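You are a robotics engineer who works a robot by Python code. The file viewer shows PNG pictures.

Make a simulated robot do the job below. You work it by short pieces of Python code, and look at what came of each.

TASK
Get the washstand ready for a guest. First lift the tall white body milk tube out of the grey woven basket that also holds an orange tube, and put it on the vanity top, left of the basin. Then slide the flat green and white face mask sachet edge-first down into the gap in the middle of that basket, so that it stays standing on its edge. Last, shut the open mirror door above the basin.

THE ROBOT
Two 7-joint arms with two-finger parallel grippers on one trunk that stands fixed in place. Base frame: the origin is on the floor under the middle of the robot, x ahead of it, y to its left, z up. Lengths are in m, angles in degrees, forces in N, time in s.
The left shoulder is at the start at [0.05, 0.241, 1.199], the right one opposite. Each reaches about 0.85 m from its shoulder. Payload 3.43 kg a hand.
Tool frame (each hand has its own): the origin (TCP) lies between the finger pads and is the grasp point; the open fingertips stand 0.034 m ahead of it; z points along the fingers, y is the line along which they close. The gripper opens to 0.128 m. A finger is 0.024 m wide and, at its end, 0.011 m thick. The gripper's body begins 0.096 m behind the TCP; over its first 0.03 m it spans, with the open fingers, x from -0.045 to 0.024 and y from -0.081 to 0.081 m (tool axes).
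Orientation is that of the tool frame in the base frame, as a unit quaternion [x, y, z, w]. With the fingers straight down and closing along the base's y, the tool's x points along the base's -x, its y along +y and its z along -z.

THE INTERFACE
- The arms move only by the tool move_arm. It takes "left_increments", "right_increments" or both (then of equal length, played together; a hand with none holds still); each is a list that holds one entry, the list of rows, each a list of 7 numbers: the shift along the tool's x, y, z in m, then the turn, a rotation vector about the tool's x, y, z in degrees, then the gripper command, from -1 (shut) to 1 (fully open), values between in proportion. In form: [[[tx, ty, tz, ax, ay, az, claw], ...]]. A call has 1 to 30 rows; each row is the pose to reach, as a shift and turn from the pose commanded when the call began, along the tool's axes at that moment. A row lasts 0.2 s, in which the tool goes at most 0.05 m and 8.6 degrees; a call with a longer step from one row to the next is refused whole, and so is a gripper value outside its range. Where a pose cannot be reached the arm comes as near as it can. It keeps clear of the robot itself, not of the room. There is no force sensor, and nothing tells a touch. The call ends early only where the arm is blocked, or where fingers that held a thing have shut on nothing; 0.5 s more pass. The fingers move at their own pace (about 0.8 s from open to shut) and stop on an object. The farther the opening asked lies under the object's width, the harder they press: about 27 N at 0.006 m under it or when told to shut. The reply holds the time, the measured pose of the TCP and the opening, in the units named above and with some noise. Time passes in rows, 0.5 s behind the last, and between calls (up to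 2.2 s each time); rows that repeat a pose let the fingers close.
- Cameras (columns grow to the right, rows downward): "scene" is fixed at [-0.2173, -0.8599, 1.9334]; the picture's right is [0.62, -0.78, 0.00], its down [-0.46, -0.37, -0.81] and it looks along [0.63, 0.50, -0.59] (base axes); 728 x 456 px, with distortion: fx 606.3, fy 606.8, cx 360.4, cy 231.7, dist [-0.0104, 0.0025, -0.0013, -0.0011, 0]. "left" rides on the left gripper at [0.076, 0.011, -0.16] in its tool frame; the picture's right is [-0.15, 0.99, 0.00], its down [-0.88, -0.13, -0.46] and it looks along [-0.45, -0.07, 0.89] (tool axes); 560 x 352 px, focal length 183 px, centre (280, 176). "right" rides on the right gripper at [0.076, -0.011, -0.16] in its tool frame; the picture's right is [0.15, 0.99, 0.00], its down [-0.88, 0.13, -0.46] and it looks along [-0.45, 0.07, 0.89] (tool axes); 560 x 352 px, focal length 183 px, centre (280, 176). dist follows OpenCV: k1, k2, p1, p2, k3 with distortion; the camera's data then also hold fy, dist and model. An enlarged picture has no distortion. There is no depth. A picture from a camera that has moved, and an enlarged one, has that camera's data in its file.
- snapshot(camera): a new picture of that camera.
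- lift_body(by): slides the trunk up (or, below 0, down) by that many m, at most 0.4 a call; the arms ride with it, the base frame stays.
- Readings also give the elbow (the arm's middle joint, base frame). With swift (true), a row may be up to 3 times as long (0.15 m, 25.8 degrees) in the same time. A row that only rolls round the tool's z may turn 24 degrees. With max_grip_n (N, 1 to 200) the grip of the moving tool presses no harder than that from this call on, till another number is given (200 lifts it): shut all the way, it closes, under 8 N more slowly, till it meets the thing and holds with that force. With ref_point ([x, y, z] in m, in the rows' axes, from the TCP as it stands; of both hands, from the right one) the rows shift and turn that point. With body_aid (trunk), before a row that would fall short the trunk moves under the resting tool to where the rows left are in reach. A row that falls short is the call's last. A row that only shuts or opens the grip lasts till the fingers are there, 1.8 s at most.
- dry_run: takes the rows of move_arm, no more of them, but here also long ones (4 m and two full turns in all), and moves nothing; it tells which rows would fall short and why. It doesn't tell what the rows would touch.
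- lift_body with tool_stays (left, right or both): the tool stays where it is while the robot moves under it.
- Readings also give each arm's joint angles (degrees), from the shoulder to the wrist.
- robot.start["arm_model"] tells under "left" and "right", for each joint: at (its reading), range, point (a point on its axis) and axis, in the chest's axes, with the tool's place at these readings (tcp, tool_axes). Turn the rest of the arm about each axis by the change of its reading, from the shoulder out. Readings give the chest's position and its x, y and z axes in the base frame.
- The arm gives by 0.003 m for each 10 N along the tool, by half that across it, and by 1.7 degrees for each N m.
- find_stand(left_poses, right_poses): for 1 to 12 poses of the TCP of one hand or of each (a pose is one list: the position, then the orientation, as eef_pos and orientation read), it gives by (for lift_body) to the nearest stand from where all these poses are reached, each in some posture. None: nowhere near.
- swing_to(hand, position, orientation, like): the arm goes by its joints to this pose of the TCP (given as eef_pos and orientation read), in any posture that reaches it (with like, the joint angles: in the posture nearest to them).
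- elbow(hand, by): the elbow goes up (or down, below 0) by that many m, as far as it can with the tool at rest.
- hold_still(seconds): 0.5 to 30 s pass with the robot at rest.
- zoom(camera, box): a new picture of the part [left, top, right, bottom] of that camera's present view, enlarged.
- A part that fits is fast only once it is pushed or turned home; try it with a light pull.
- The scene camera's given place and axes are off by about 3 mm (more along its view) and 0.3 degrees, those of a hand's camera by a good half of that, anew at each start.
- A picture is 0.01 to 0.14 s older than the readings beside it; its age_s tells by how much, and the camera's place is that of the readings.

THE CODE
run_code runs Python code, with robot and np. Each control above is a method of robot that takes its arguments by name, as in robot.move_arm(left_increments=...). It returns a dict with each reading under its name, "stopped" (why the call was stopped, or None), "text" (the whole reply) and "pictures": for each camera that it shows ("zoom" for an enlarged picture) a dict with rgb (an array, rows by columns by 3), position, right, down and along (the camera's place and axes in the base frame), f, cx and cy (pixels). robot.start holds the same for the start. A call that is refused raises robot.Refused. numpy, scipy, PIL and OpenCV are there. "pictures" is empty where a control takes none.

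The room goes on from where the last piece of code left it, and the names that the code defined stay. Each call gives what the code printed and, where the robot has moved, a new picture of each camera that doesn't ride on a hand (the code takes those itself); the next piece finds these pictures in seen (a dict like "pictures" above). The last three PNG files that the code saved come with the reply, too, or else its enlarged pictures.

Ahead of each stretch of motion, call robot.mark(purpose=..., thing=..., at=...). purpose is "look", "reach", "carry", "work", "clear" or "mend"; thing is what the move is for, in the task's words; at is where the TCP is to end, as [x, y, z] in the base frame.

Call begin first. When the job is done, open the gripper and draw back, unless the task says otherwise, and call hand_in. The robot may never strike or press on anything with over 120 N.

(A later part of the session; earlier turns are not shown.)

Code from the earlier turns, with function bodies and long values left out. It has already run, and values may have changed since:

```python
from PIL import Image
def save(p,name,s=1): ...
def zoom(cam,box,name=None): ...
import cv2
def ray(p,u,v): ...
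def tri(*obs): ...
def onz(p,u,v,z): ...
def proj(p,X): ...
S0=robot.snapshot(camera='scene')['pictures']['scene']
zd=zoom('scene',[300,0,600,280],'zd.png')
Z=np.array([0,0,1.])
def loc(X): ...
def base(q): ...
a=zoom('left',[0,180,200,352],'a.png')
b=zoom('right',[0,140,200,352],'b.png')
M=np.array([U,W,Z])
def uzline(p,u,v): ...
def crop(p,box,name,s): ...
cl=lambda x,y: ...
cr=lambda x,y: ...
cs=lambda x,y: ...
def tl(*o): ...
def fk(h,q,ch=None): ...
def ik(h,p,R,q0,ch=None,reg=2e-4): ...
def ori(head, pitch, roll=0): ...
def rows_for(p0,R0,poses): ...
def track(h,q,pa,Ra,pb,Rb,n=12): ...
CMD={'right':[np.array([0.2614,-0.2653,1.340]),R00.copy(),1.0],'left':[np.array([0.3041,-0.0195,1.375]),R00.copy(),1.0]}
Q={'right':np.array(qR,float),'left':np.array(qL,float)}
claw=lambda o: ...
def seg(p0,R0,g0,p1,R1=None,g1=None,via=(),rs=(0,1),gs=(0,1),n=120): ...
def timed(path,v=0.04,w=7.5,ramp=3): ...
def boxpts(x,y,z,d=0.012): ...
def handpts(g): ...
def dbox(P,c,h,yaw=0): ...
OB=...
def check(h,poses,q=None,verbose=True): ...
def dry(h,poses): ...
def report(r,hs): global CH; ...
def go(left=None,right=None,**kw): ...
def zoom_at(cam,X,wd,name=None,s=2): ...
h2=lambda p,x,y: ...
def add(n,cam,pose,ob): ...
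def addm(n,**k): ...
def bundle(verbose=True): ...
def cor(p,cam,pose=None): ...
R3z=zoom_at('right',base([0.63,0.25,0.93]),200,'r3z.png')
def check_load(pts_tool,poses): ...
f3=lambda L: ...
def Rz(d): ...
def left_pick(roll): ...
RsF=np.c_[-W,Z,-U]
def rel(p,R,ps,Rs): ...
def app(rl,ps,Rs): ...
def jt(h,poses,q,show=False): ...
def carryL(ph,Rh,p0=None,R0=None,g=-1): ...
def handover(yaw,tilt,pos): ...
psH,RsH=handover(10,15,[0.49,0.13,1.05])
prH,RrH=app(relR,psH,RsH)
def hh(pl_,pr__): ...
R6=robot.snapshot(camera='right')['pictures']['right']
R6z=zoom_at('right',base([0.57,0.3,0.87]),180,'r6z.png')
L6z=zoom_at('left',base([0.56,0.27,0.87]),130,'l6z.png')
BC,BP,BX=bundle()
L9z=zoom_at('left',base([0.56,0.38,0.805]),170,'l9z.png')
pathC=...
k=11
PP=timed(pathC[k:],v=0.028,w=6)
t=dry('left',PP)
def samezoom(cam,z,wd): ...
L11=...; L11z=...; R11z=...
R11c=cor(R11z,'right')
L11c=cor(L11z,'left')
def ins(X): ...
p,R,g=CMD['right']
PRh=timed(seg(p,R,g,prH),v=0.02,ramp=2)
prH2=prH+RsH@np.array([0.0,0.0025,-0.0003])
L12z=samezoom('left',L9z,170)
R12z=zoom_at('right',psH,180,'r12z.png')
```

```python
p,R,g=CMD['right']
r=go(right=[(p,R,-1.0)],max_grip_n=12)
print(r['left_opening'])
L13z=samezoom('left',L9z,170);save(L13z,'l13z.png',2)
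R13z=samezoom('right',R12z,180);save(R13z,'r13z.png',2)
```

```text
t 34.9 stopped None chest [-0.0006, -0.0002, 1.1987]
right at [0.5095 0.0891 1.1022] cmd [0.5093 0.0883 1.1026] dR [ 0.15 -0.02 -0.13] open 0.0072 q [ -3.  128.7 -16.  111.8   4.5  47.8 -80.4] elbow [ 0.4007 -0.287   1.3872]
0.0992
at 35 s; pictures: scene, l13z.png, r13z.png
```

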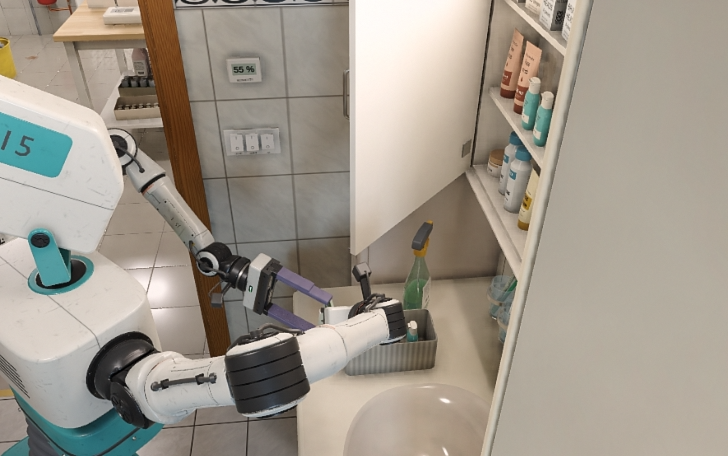

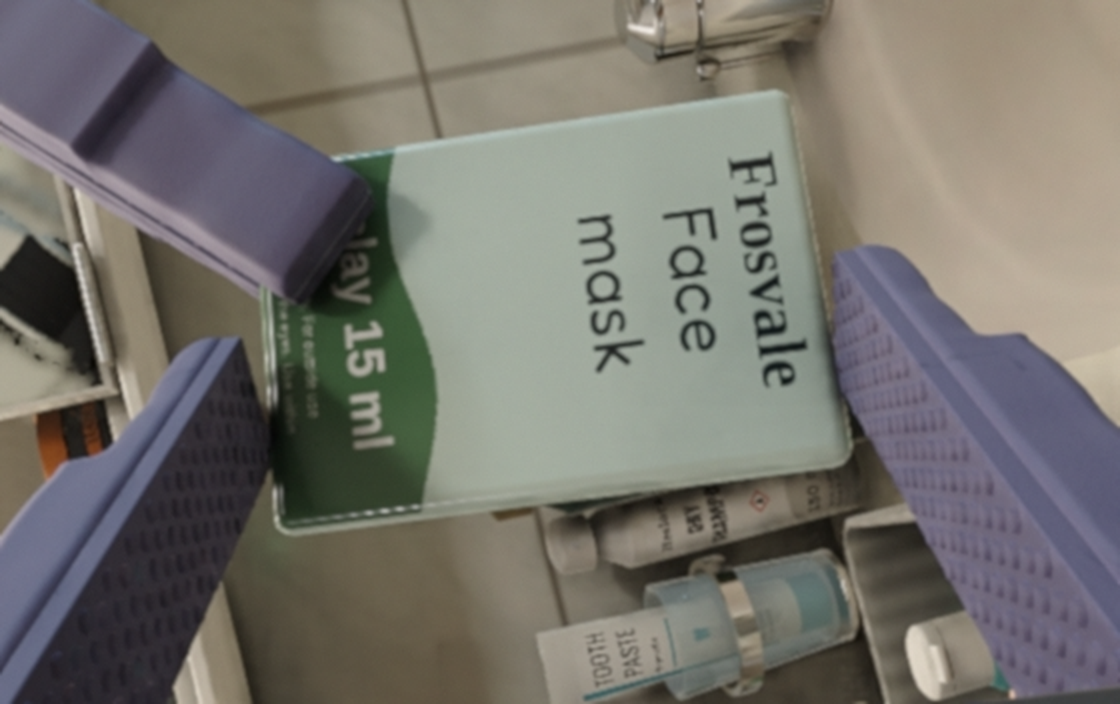

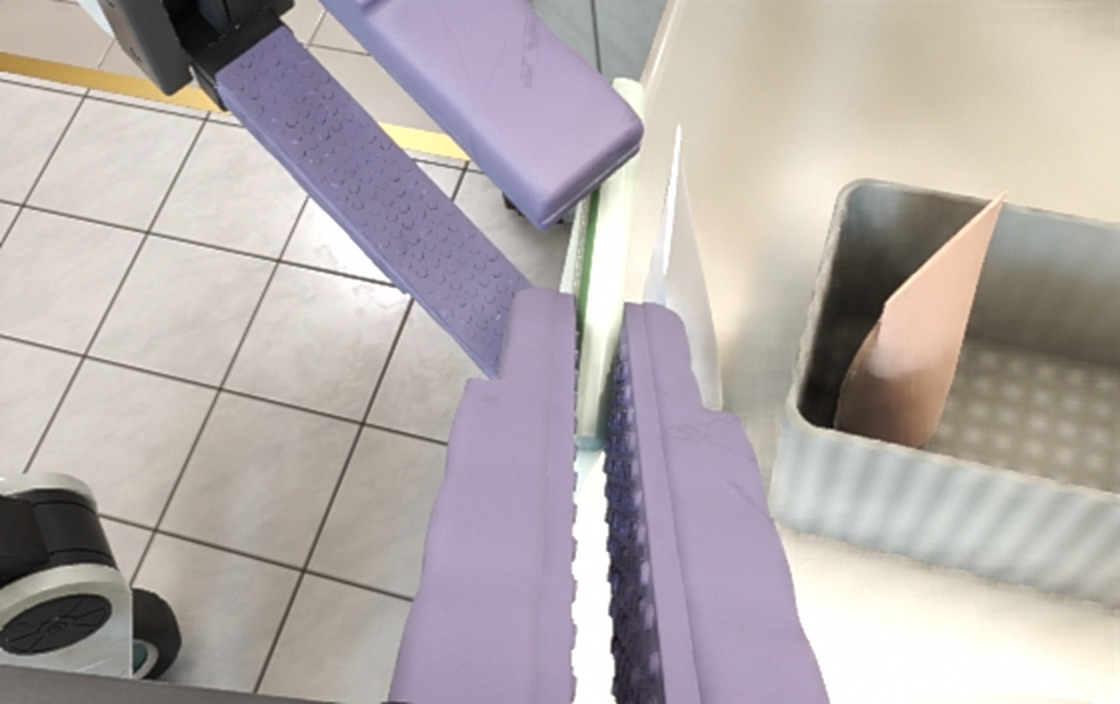

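```python
R6c=cor(R6,'right','R6');R6zc=cor(R6z,'right','R6');L6c=cor(L6z,'left','L0');R3c=cor(R3z,'right','R2')
print('room door',loc(onz(*h2(R6c,366,218),0)),loc(onz(*h2(R6c,310,316),0)))
print('pump top',tl(h2(R6zc,897,478),h2(L6c,370,560),h2(R3c,865,495)))
print('pump nozzle',tl(h2(R6zc,862,472),h2(L6c,385,541),h2(R3c,810,483)))
for q in [(640,326),(950,379),(600,542),(900,602)]: print('inner rim',loc(onz(*h2(R6zc,*q),0.897)))
for q in [(640,320),(950,372),(600,549),(900,611)]: print('outer rim',loc(onz(*h2(R6zc,*q),0.897)))
for q in [(430,160),(800,262)]: print('inner rim',loc(onz(*h2(R3c,*q),0.897)))
print('floor-wall',[loc(onz(*h2(R6zc,*q),0.8005)) for q in [(620,456),(800,487)]])
print('bottle foot',loc(onz(*h2(R6zc,785,575),0.802)),loc(onz(*h2(L6c,425,434),0.802)))
p,R,g=CMD['left'];gO=claw(0.118);ppark=base([0.33,0.34,1.11])
PLr=[(p,R,gO)]+timed(seg(p,R,gO,ppark,via=[p-0.11*R[:,2]],g1=1.0,gs=(0.3,0.7)),v=0.035)
check('left',PLr);jt('left',PLr,Q['left'],True);print(dry('left',PLr),[hh(x,CMD['right'][:2]+[claw(0.007)]) for x in PLr])
```

```text
room door [-0.8333  0.9318  0.    ] [-0.8152  0.3767  0.    ]
pump top (array([0.7002, 0.2502, 0.9007]), [0.0001, 0.0003, 0.0002])
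pump nozzle (array([0.6882, 0.2509, 0.8979]), [0.0008, 0.0006, 0.0006])
inner rim [0.5957 0.3038 0.897 ]
inner rim [0.7177 0.3036 0.897 ]
inner rim [0.5968 0.1988 0.897 ]
inner rim [0.7065 0.1996 0.897 ]
outer rim [0.5952 0.3069 0.897 ]
outer rim [0.7176 0.307  0.897 ]
outer rim [0.5973 0.1958 0.897 ]
outer rim [0.7068 0.1959 0.897 ]
inner rim [0.5824 0.3031 0.897 ]
inner rim [0.6763 0.3053 0.897 ]
floor-wall [array([0.6071, 0.3021, 0.8005]), array([0.6923, 0.3041, 0.8005])]
bottle foot [0.6903 0.2543 0.802 ] [0.6887 0.2476 0.802 ]
left 11 rows {'door': (0.082, 0), 'white': (0.044, 0)} q [ 129.   36. -147.  114. -112.  -29.  -56.] 0.0001
[0.4541 0.1568 1.0621] [ 115.    1. -131.  105.  -48.  -29. -106.] 0.0 [0.0722 0.4026 1.3204]
[0.4467 0.1613 1.0643] [ 116.    3. -131.  106.  -48.  -29. -106.] 0.0 [0.0659 0.4071 1.3237]
[0.4324 0.1711 1.0689] [ 117.    6. -132.  110.  -50.  -29. -106.] 0.0 [0.0523 0.4166 1.3291]
[0.4124 0.1877 1.0755] [ 119.   11. -133.  113.  -52.  -29. -105.] 0.0 [0.0297 0.4317 1.3342]
[0.3915 0.2099 1.0828] [ 120.   17. -133.  117.  -58.  -27. -103.] 0.0001 [-0.0002  0.4503  1.3351]
[0.3735 0.2346 1.0896] [ 120.   24. -133.  119.  -66.  -23.  -99.] 0.0001 [-0.0332  0.4683  1.3301]
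[0.3583 0.2613 1.0958] [ 120.   30. -134.  119.  -79.  -20.  -89.] 0.0003 [-0.0641  0.4801  1.3263]
[0.3459 0.2894 1.1015] [ 125.   32. -140.  118.  -93.  -24.  -75.] 0.0003 [-0.0823  0.4773  1.3404]
[0.3371 0.3144 1.1059] [ 129.   33. -146.  117. -101.  -28.  -65.] 0.0002 [-0.0922  0.472   1.3531]
[0.3322 0.3314 1.1087] [ 130.   34. -147.  115. -108.  -29.  -59.] 0.0001 [-0.1018  0.4736  1.3529]
[0.33 0.34 1.11] [ 129.   36. -147.  114. -112.  -29.  -56.] 0.0001 [-0.1078  0.4758  1.3502]
every row is in reach [0.0161, 0.0214, 0.0355, 0.0604, 0.091, 0.1217, 0.1521, 0.182, 0.2074, 0.2243, 0.2327]
at 35 s; pictures: scene
```

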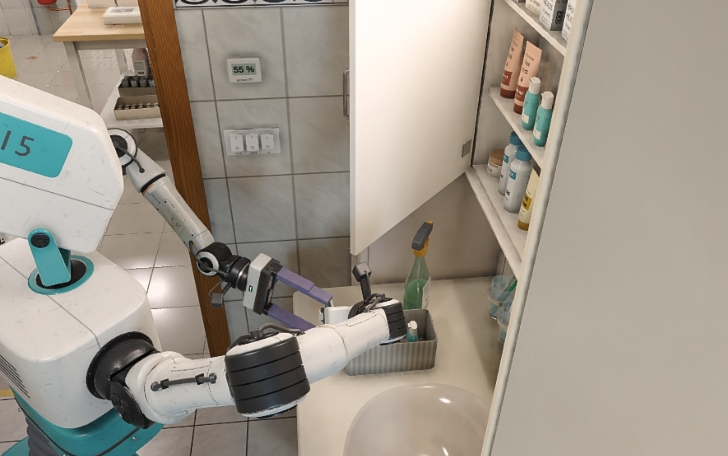

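```python
robot.mark(purpose='clear',thing='flat green and white face mask sachet',at=[float(x) for x in ppark])
r=go(left=PLr)
print(r['right_opening'])
R14z=samezoom('right',R12z,180);save(R14z,'r14z.png',2)
L14z=zoom_at('left',psH,110,'l14z.png')
OB.update(bR=([0.642,0.1975,0.848],[0.11,0.002,0.049],0),bL=([0.642,0.3055,0.848],[0.11,0.002,0.049],0),pump=([0.70,0.25,0.851],[0.016,0.016,0.051],0),door=([0.705,0.343,1.525],[0.218,0.008,0.35],44.5))
p,R,g=CMD['right']
relR=rel(p,R,psH+RsH@np.array([0.0008,0.0012,-0.0003]),RsH)
psF=base([0.645,0.2545,0.8505]);prF,RrF=app(relR,psF,RsF);print(loc(prF))
sp_t=(boxpts((-.035,.035),(-.05,.05),(-.004,.004),0.008)-relR[0])@relR[1]
pab=prF+0.104*Z
pathI=seg(p,R,g,pab,RrF,via=[base([0.60,0.10,1.09]),pab+base([0.0,-0.012,0.04])],rs=(0,0.85))
PI=timed(pathI,v=0.028)
check('right',[(a_,b_,claw(.007)) for a_,b_,c_ in PI]);check_load(sp_t,pathI[::3])
PD=timed(seg(pab,RrF,g,prF),v=0.016)
check('right',[(a_,b_,claw(.007)) for a_,b_,c_ in PI+PD]);check_load(sp_t,PD);print(dry('right',PI+PD))
```

```text
t 37.9 stopped None chest [-0.0006, -0.0003, 1.1993]
left at [0.3312 0.3408 1.1117] cmd [0.33 0.34 1.11] dR [-0.02 -0.04 -0.26] open 0.127 q [ 123.9   41.2 -138.5  113.8 -123.3  -22.7  -47.8] elbow [-0.1259  0.4912  1.323 ]
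0.0071
[0.645  0.2204 0.9098]
right 11 rows {'door': (0.022, 10), 'orange': (0.064, 10), 'pump': (0.082, 10)} q [-48. 144.  11.  83.  10.  32. -78.] 0.0
load {'door': (0.082, 6), 'bR': (0.022, 39), 'bL': (0.017, 39), 'bF': (0.088, 17), 'orange': (0.03, 22), 'pump': (0.035, 39), 'white': (0.045, 8)}
right 21 rows {'door': (0.022, 10), 'top': (0.079, 20), 'bR': (0.012, 20), 'bL': (0.052, 18), 'bB': (0.082, 20), 'orange': (0.043, 15), 'pump': (0.024, 20), 'white': (0.076, 20)} q [-65. 140.  20.  79.  12.  25. -87.] 0.0
load {'top': (0.004, 9), 'bR': (0.02, 9), 'bL': (0.014, 9), 'orange': (0.047, 0), 'pump': (0.035, 0), 'spray': (0.089, 0)}
every row is in reach
at 38 s; pictures: scene, r14z.png, l14z.png
```

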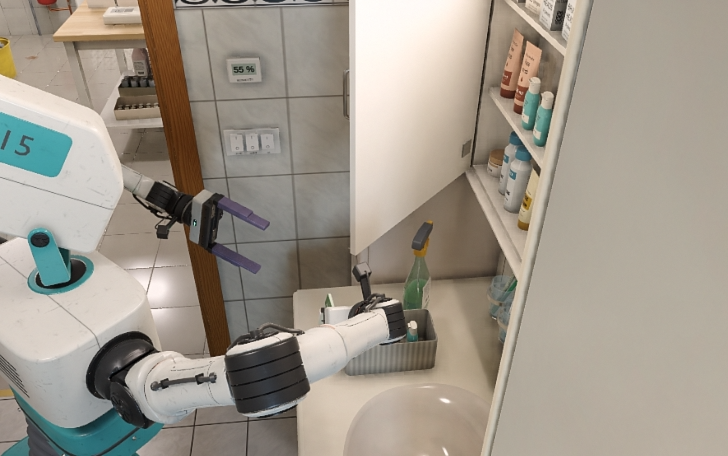

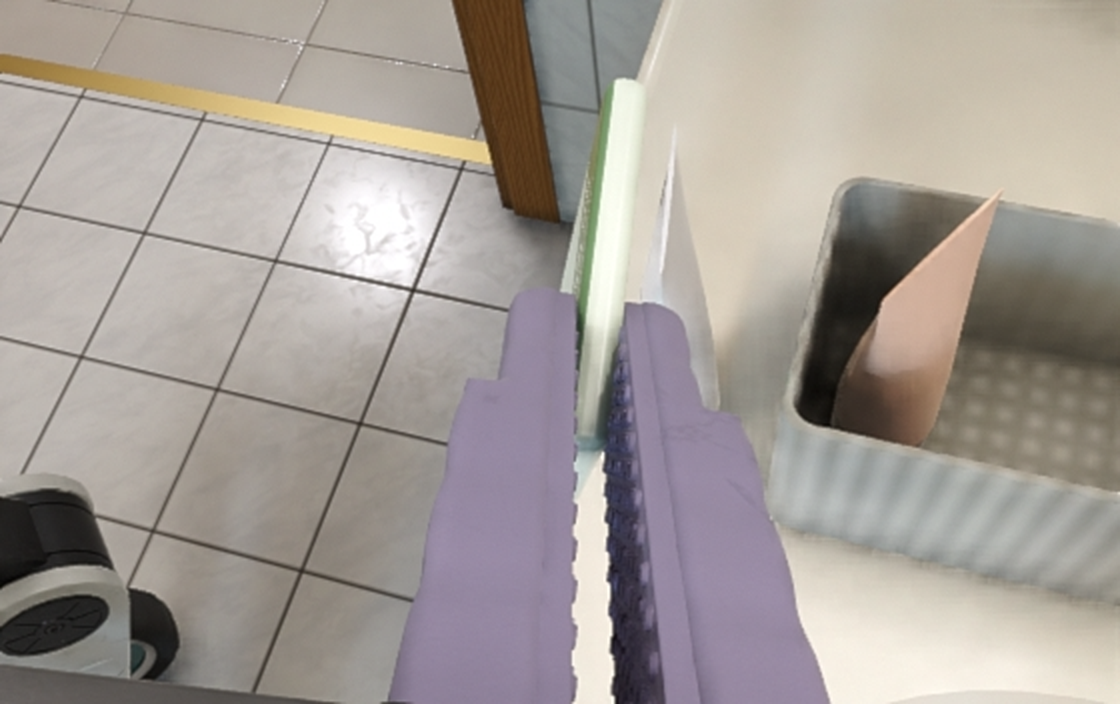

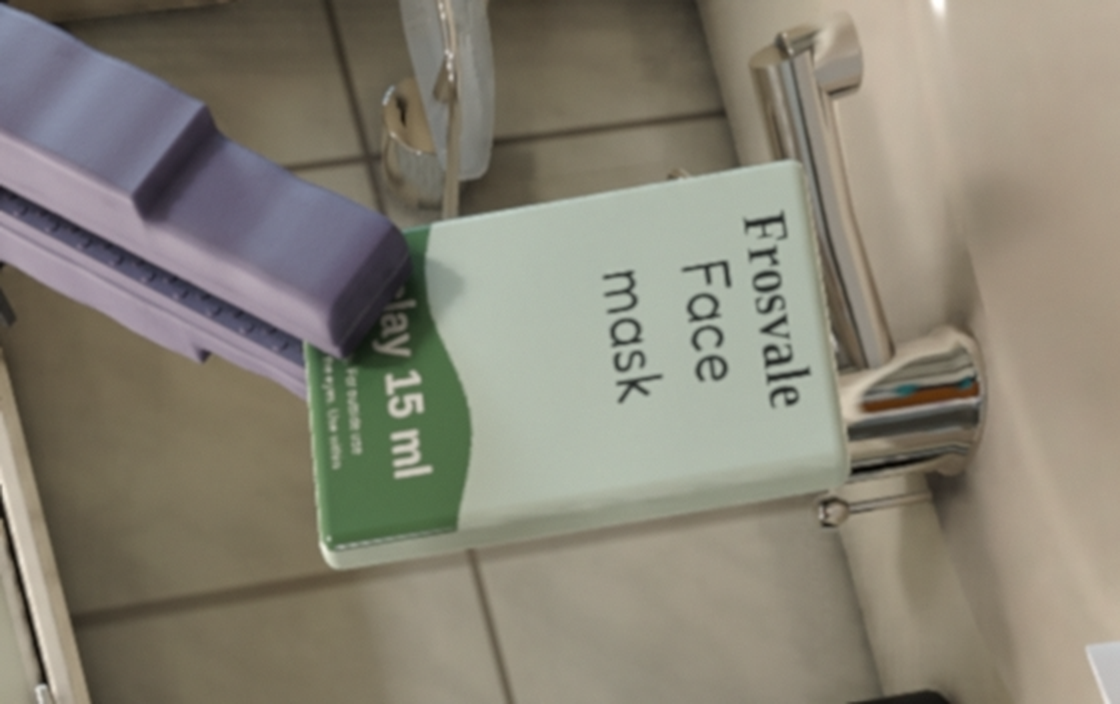

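```python
PI=timed(pathI+seg(pab,RrF,g,prF+0.014*Z),v=0.022,ramp=4)
check('right',[(a_,b_,claw(.007)) for a_,b_,c_ in PI]);check_load(sp_t,PI)
robot.mark(purpose='carry',thing='flat green and white face mask sachet',at=[float(x) for x in prF])
r=go(right=PI)
R15z=samezoom('right',R12z,180);save(R15z,'r15z.png',2)
L15z=zoom_at('left',psF+0.04*Z,110,'l15z.png')
S15z=zoom_at('scene',psF+0.04*Z,140,'s15z.png',1)
```

```text
right 18 rows {'door': (0.023, 11), 'bR': (0.021, 17), 'bL': (0.053, 17), 'bB': (0.085, 17), 'orange': (0.043, 14), 'pump': (0.024, 16), 'white': (0.083, 17)} q [-62. 141.  18.  80.  11.  25. -86.] 0.0
load {'door': (0.083, 2), 'top': (0.018, 17), 'bR': (0.02, 17), 'bL': (0.014, 17), 'bF': (0.088, 6), 'orange': (0.03, 7), 'pump': (0.035, 11), 'spray': (0.089, 12), 'white': (0.046, 3)}
t 41.9 stopped None chest [-0.0006, -0.0002, 1.1984]
right at [0.6464 0.2205 0.9234] cmd [0.645  0.2204 0.9238] dR [-0.12 -0.06  0.06] open 0.0071 q [-63.9 136.9  24.4  80.   -2.6  24.8 -75.7] elbow [ 0.5025 -0.1274  1.2847]
at 42 s; pictures: scene, r15z.png, l15z.png, s15z.png
```

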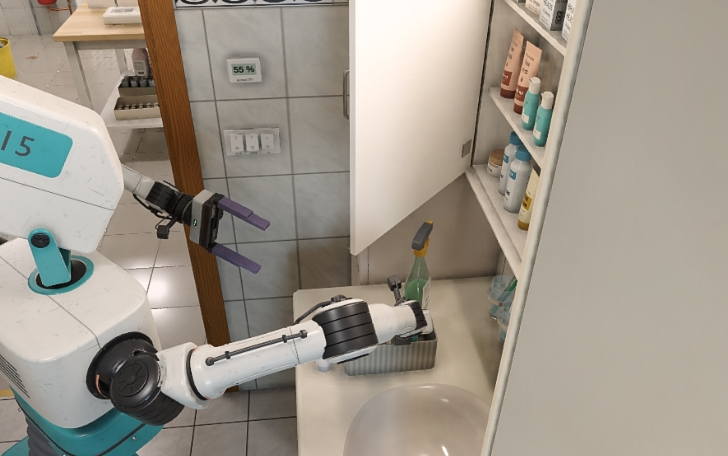

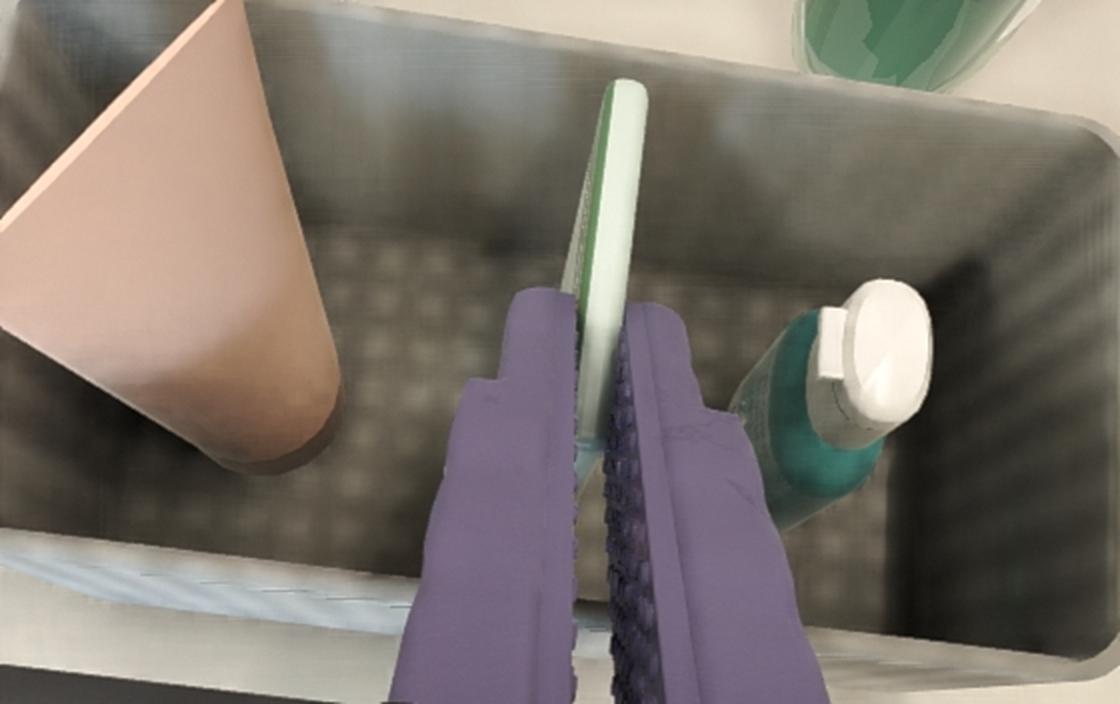

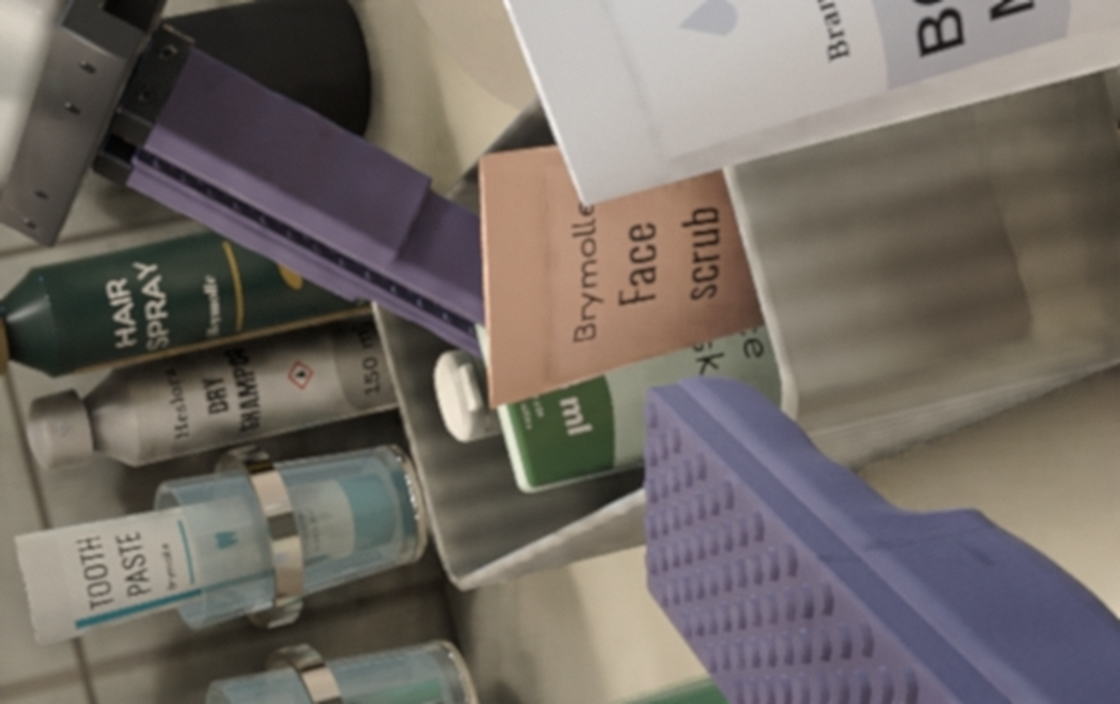

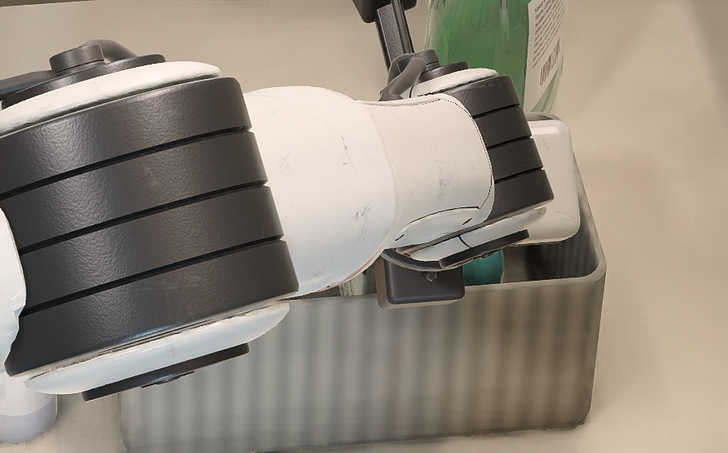

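```python
r=go(right=timed(seg(*CMD['right'],prF),v=0.005,ramp=2))
R16z=samezoom('right',R12z,180);save(R16z,'r16z.png',2)
i1=crop(R15z,(270,20,350,100),'c1.png',8); i2=crop(R16z,(270,20,350,100),'c2.png',8)
im=Image.new('RGB',(1280,640));im.paste(i1,(0,0));im.paste(i2,(640,0));im.save('c12.png')
L16z=samezoom('left',L15z,110);save(L16z,'l16z.png',2);save(R16z,'r16z.png',2)
```

```text
t 43.0 stopped None chest [-0.0002, -0.0001, 1.1975]
right at [0.6447 0.2203 0.9129] cmd [0.645  0.2204 0.9098] dR [-0.16 -0.04  0.16] open 0.0071 q [-65.9 136.8  25.5  79.5  -2.6  24.1 -76.5] elbow [ 0.5058 -0.1252  1.276 ]
at 43 s; pictures: scene, c12.png, l16z.png, r16z.png
```

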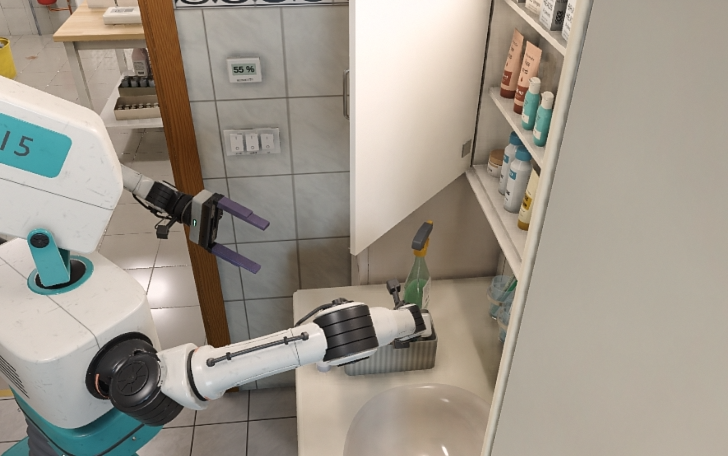

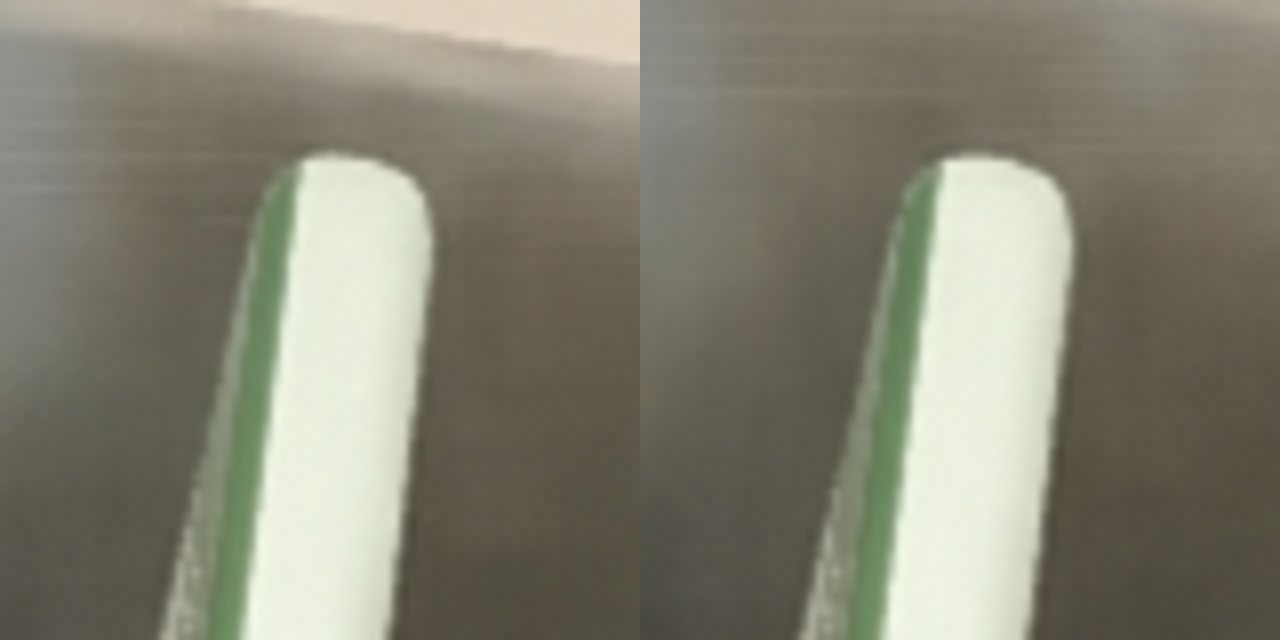

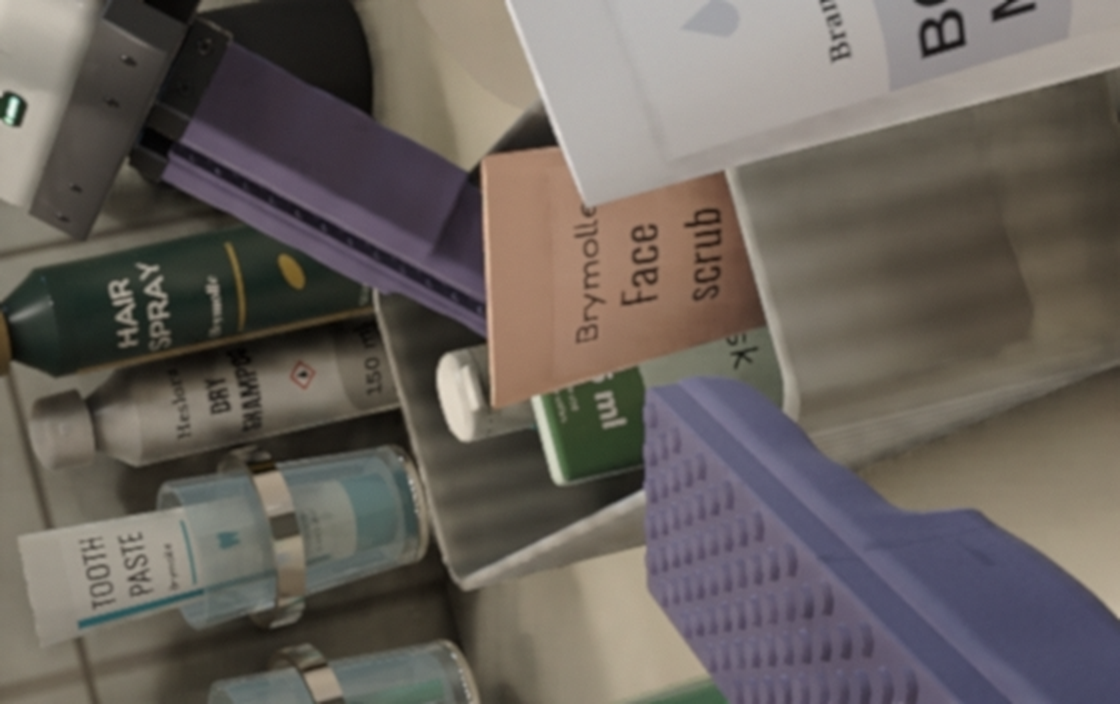

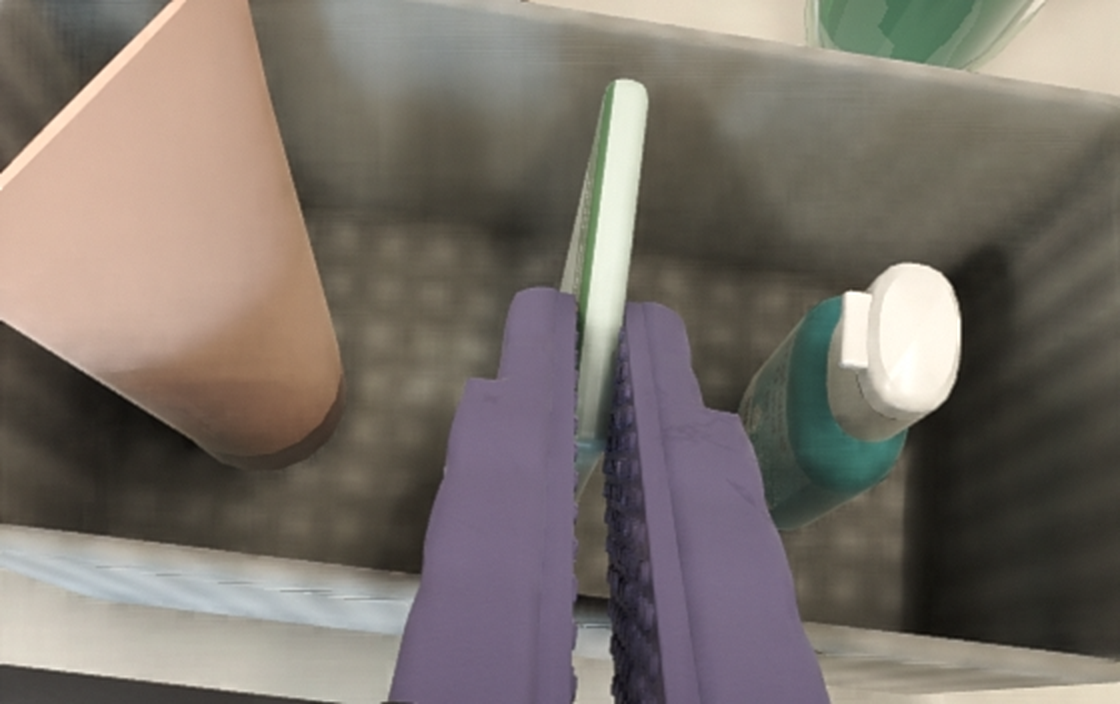

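```python
def shift(a_,b_,box):
    x0,y0,x1,y1=box;A_=cv2.resize(a_['rgb'],None,fx=4,fy=4,interpolation=cv2.INTER_CUBIC);B_=cv2.resize(b_['rgb'],None,fx=4,fy=4,interpolation=cv2.INTER_CUBIC)
    T=A_[y0*4:y1*4,x0*4:x1*4];m=cv2.matchTemplate(B_,T,cv2.TM_CCOEFF_NORMED);_,v,_,l=cv2.minMaxLoc(m);return np.array([l[0]/4-x0,l[1]/4-y0]),round(v,3)
d1=shift(L15z,L16z,(280,196,296,222));d0=shift(L15z,L16z,(305,100,365,160));d2=shift(L15z,L16z,(45,50,90,95));print(d1,d0,d2)
def onu(p,x,y,u):
    o,d=ray(p,x,y);o=M@o;d=M@d;return o+d*(u-o[0])/d[0]
c0=np.array([288,209]);print(onu(L15z,*(c0+d1[0]-d0[0]),0.641)-onu(L15z,*c0,0.641))
c0=np.array([68,72]);print(onu(L15z,*(c0+d2[0]-d0[0]),0.641)-onu(L15z,*c0,0.641))
print(loc(R16z['position'])-loc(R15z['position']),loc(fk('right',Q['right'],np.array([0,0,1.199]))[0]),loc(fk('right',[-63.9,136.9,24.4,80.,-2.6,24.8,-75.7],np.array([0,0,1.199]))[0]))
print('top corner',tl(h2(cor(R16z,'right'),626,80),h2(cor(L16z,'left'),556,487)),'oL',tl(h2(cor(R3z,'right','R2'),394,143),h2(cor(L16z,'left'),494,407)),loc(BX['oL']))
```

```text
(array([17.25, -3.25]), 0.995) (array([1. , 0.5]), 0.992) (array([18.25, -3.25]), 0.983)
[ 0.    0.   -0.01]
[ 0.     -0.0002 -0.01  ]
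[-0.0016  0.0006 -0.008 ] [0.6444 0.2209 0.9136] [0.6458 0.2203 0.9247]
top corner (array([0.6452, 0.2904, 0.9052]), [0.0005, 0.0005]) oL (array([0.5858, 0.2753, 0.9445]), [0.0001, 0.0001]) [0.5853 0.2766 0.9424]
at 43 s; pictures: none, as the robot has not moved
```

```python
p,R,g=CMD['right'];p2=p+0.003*Z
robot.mark(purpose='clear',thing='flat green and white face mask sachet',at=[float(x) for x in p2-0.08*R[:,2]])
r=go(right=[(p2,R,-1.0),(p2,R,claw(0.014)),(p2,R,claw(0.024))])
R17z=samezoom('right',R12z,180);save(R17z,'r17z.png',2)
L17z=samezoom('left',L15z,110);save(L17z,'l17z.png',2)
L17=robot.snapshot(camera='left')['pictures']['left'];save(L17,'l17.png',2)
```

```text
t 43.9 stopped None chest [0.0004, -0.0003, 1.1983]
right at [0.645  0.2189 0.9116] cmd [0.645  0.2204 0.9128] dR [-0.16  0.25  0.23] open 0.0241 q [-66.1 136.5  25.6  79.4  -2.6  24.2 -76.8] elbow [ 0.5083 -0.1259  1.2736]
at 44 s; pictures: scene, r17z.png, l17z.png, l17.png
```

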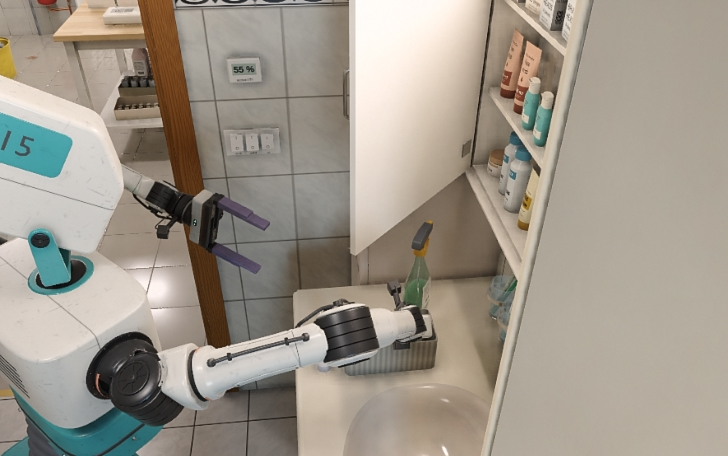

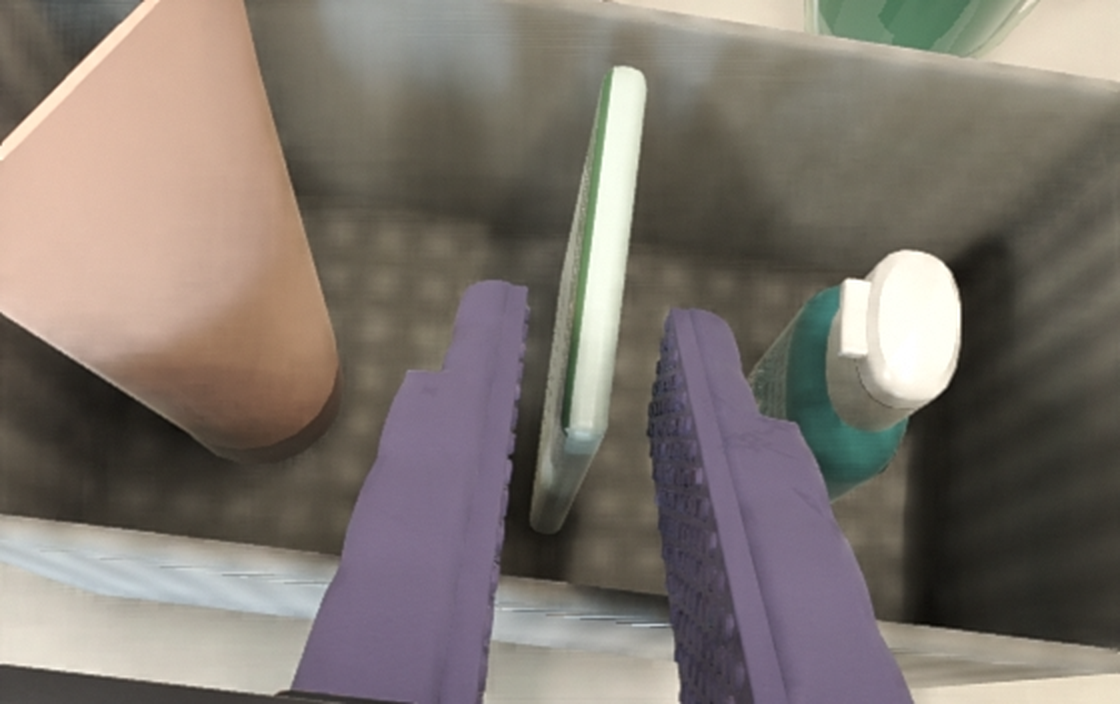

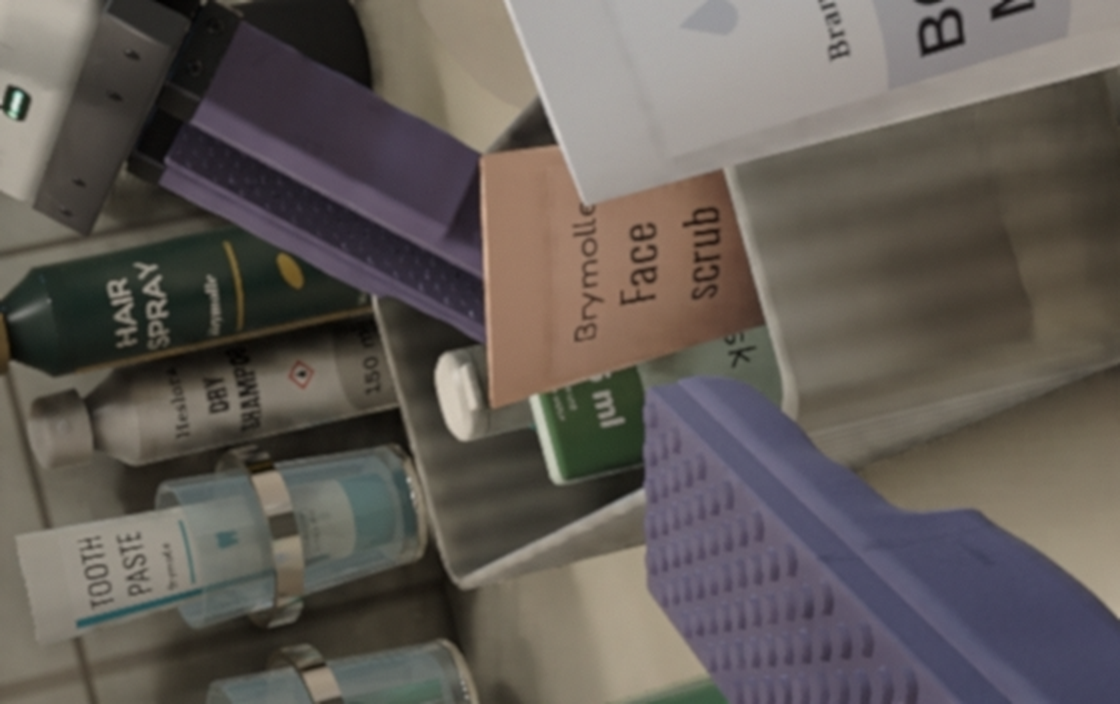

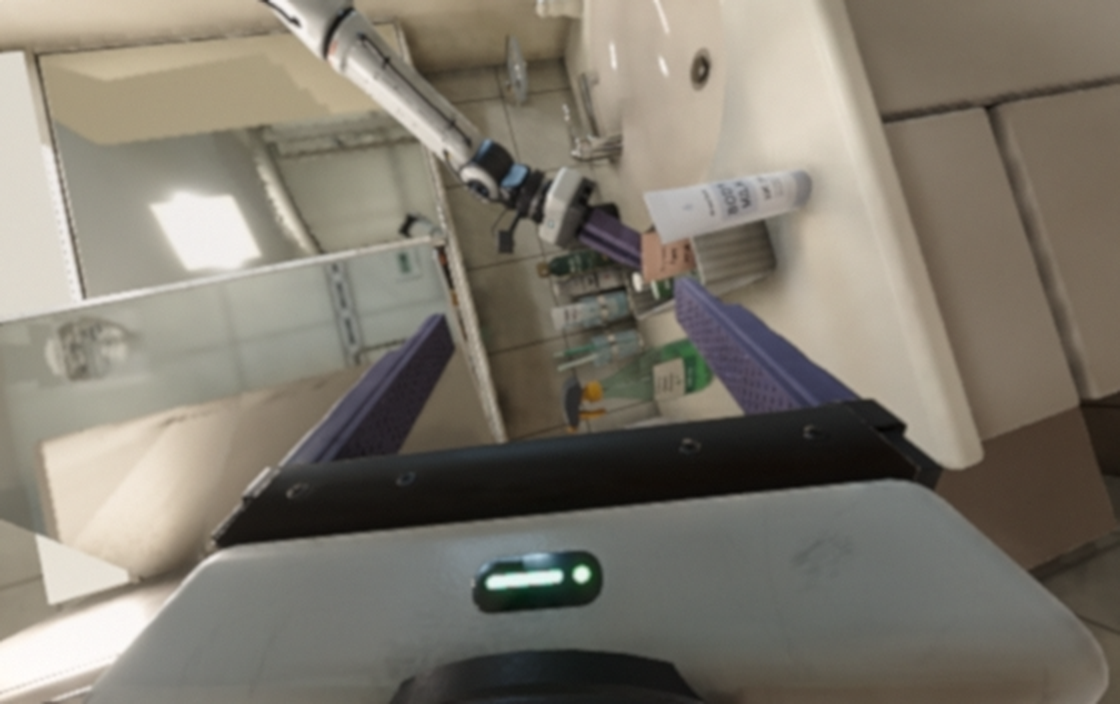

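```python
LD=zoom('left',[120,95,270,189]);save(LD,'ld.png',2)
LD2=zoom('left',[0,0,260,163]);save(LD2,'ld2.png',2)
SD=zoom('scene',[290,55,412,131]);save(SD,'sd.png',1)
```

```text
at 44 s; pictures: ld.png, ld2.png, sd.png
```

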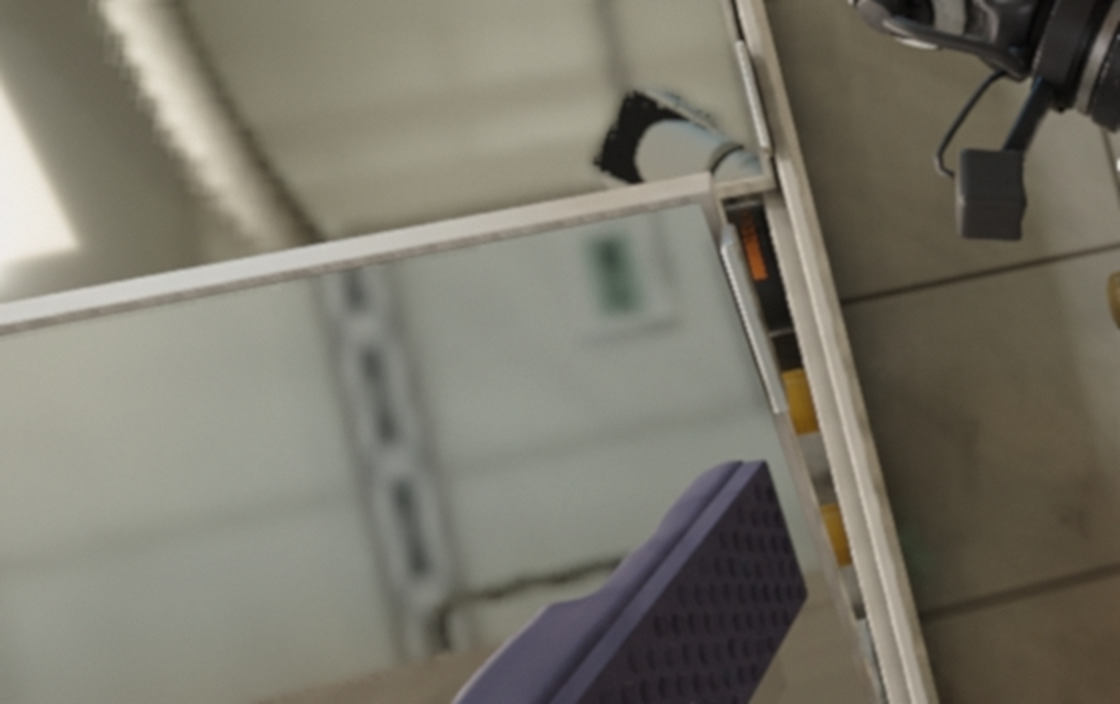

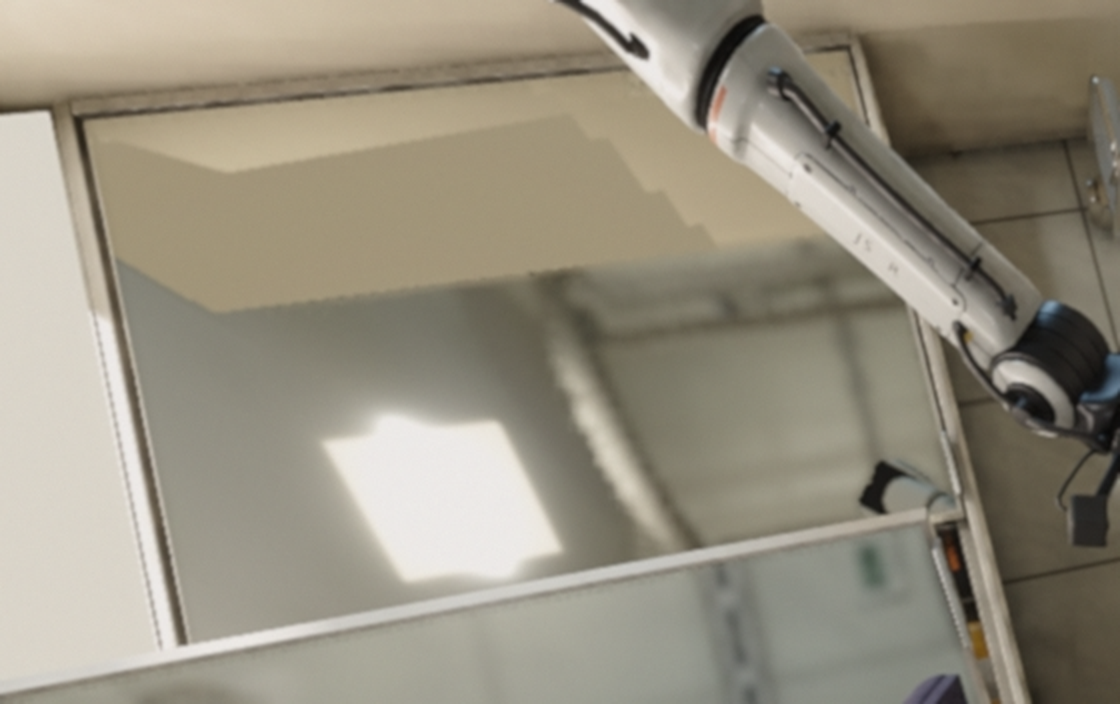

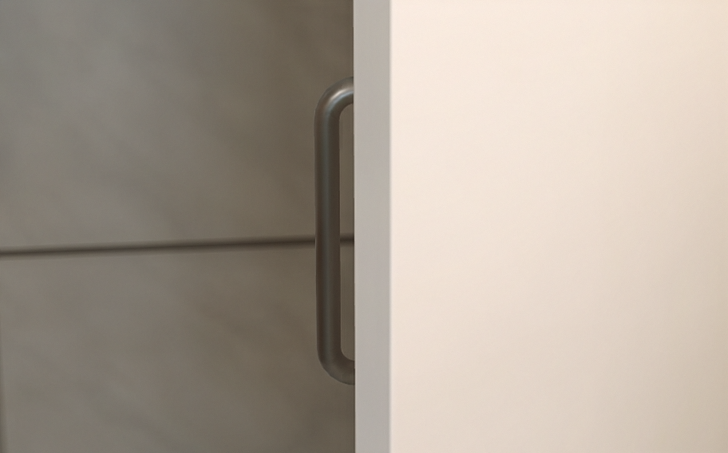

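```python
LDc=cor(LD,'left');LD2c=cor(LD2,'left');zdc=cor(zd,'scene');L11f=cor(L11,'left');L17c=cor(L17,'left');Sc=cor(S0,'scene');ac=cor(a,'left','L0');bc=cor(b,'right','R0')
ci=tl(h2(LDc,709,172),h2(R6c,684,83),(zdc,211,412));co=tl(h2(LDc,714,190),h2(R6c,669,69),(zdc,202,409));print(ci,co)
zb=ci[0][2]
print('inner hinge end',loc(onz(zdc,395,271,zb)),loc(onz(*h2(R6c,862,0),zb)))
print('right door top right',tl(h2(LD2c,850,48),h2(L11f,366,60)),'left bottom',tl(h2(LDc,775,189),h2(L11c,122,394)))
print('bottom edge right door',loc(onz(ac,10,102,zb)),loc(onz(bc,2,57,zb)),loc(onz(ac,10,99,zb)),loc(onz(bc,2,52,zb)))
print('cab bottom front',[loc(onz(zdc,*q,zb-0.003)) for q in [(389,279),(470,450),(400,268),(478,420)]])
crop(b,(0,20,160,160),'c1.png',6)
SH=zoom('scene',[420,125,542,201]);save(SH,'sh.png',1)
```

```text
(array([0.5544, 0.179 , 1.1806]), [0.0001, 0.0011, 0.0011]) (array([0.5448, 0.1887, 1.1797]), [0.0003, 0.0004, 0.0004])
inner hinge end [0.8695 0.4929 1.1806] [0.6357 0.2585 1.1806]
right door top right (array([ 0.8261, -0.3533,  1.1755]), [0.0004, 0.0004]) left bottom (array([0.8835, 0.0506, 1.1812]), [0.0002, 0.0002])
bottom edge right door [ 0.8586 -0.2094  1.1806] [ 0.8612 -0.2611  1.1806] [ 0.8526 -0.2096  1.1806] [ 0.8535 -0.2637  1.1806]
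cab bottom front [array([0.856 , 0.4756, 1.1776]), array([0.8515, 0.0793, 1.1776]), array([0.8811, 0.5059, 1.1776]), array([0.8793, 0.133 , 1.1776])]
at 44 s; pictures: c1.png, sh.png
```

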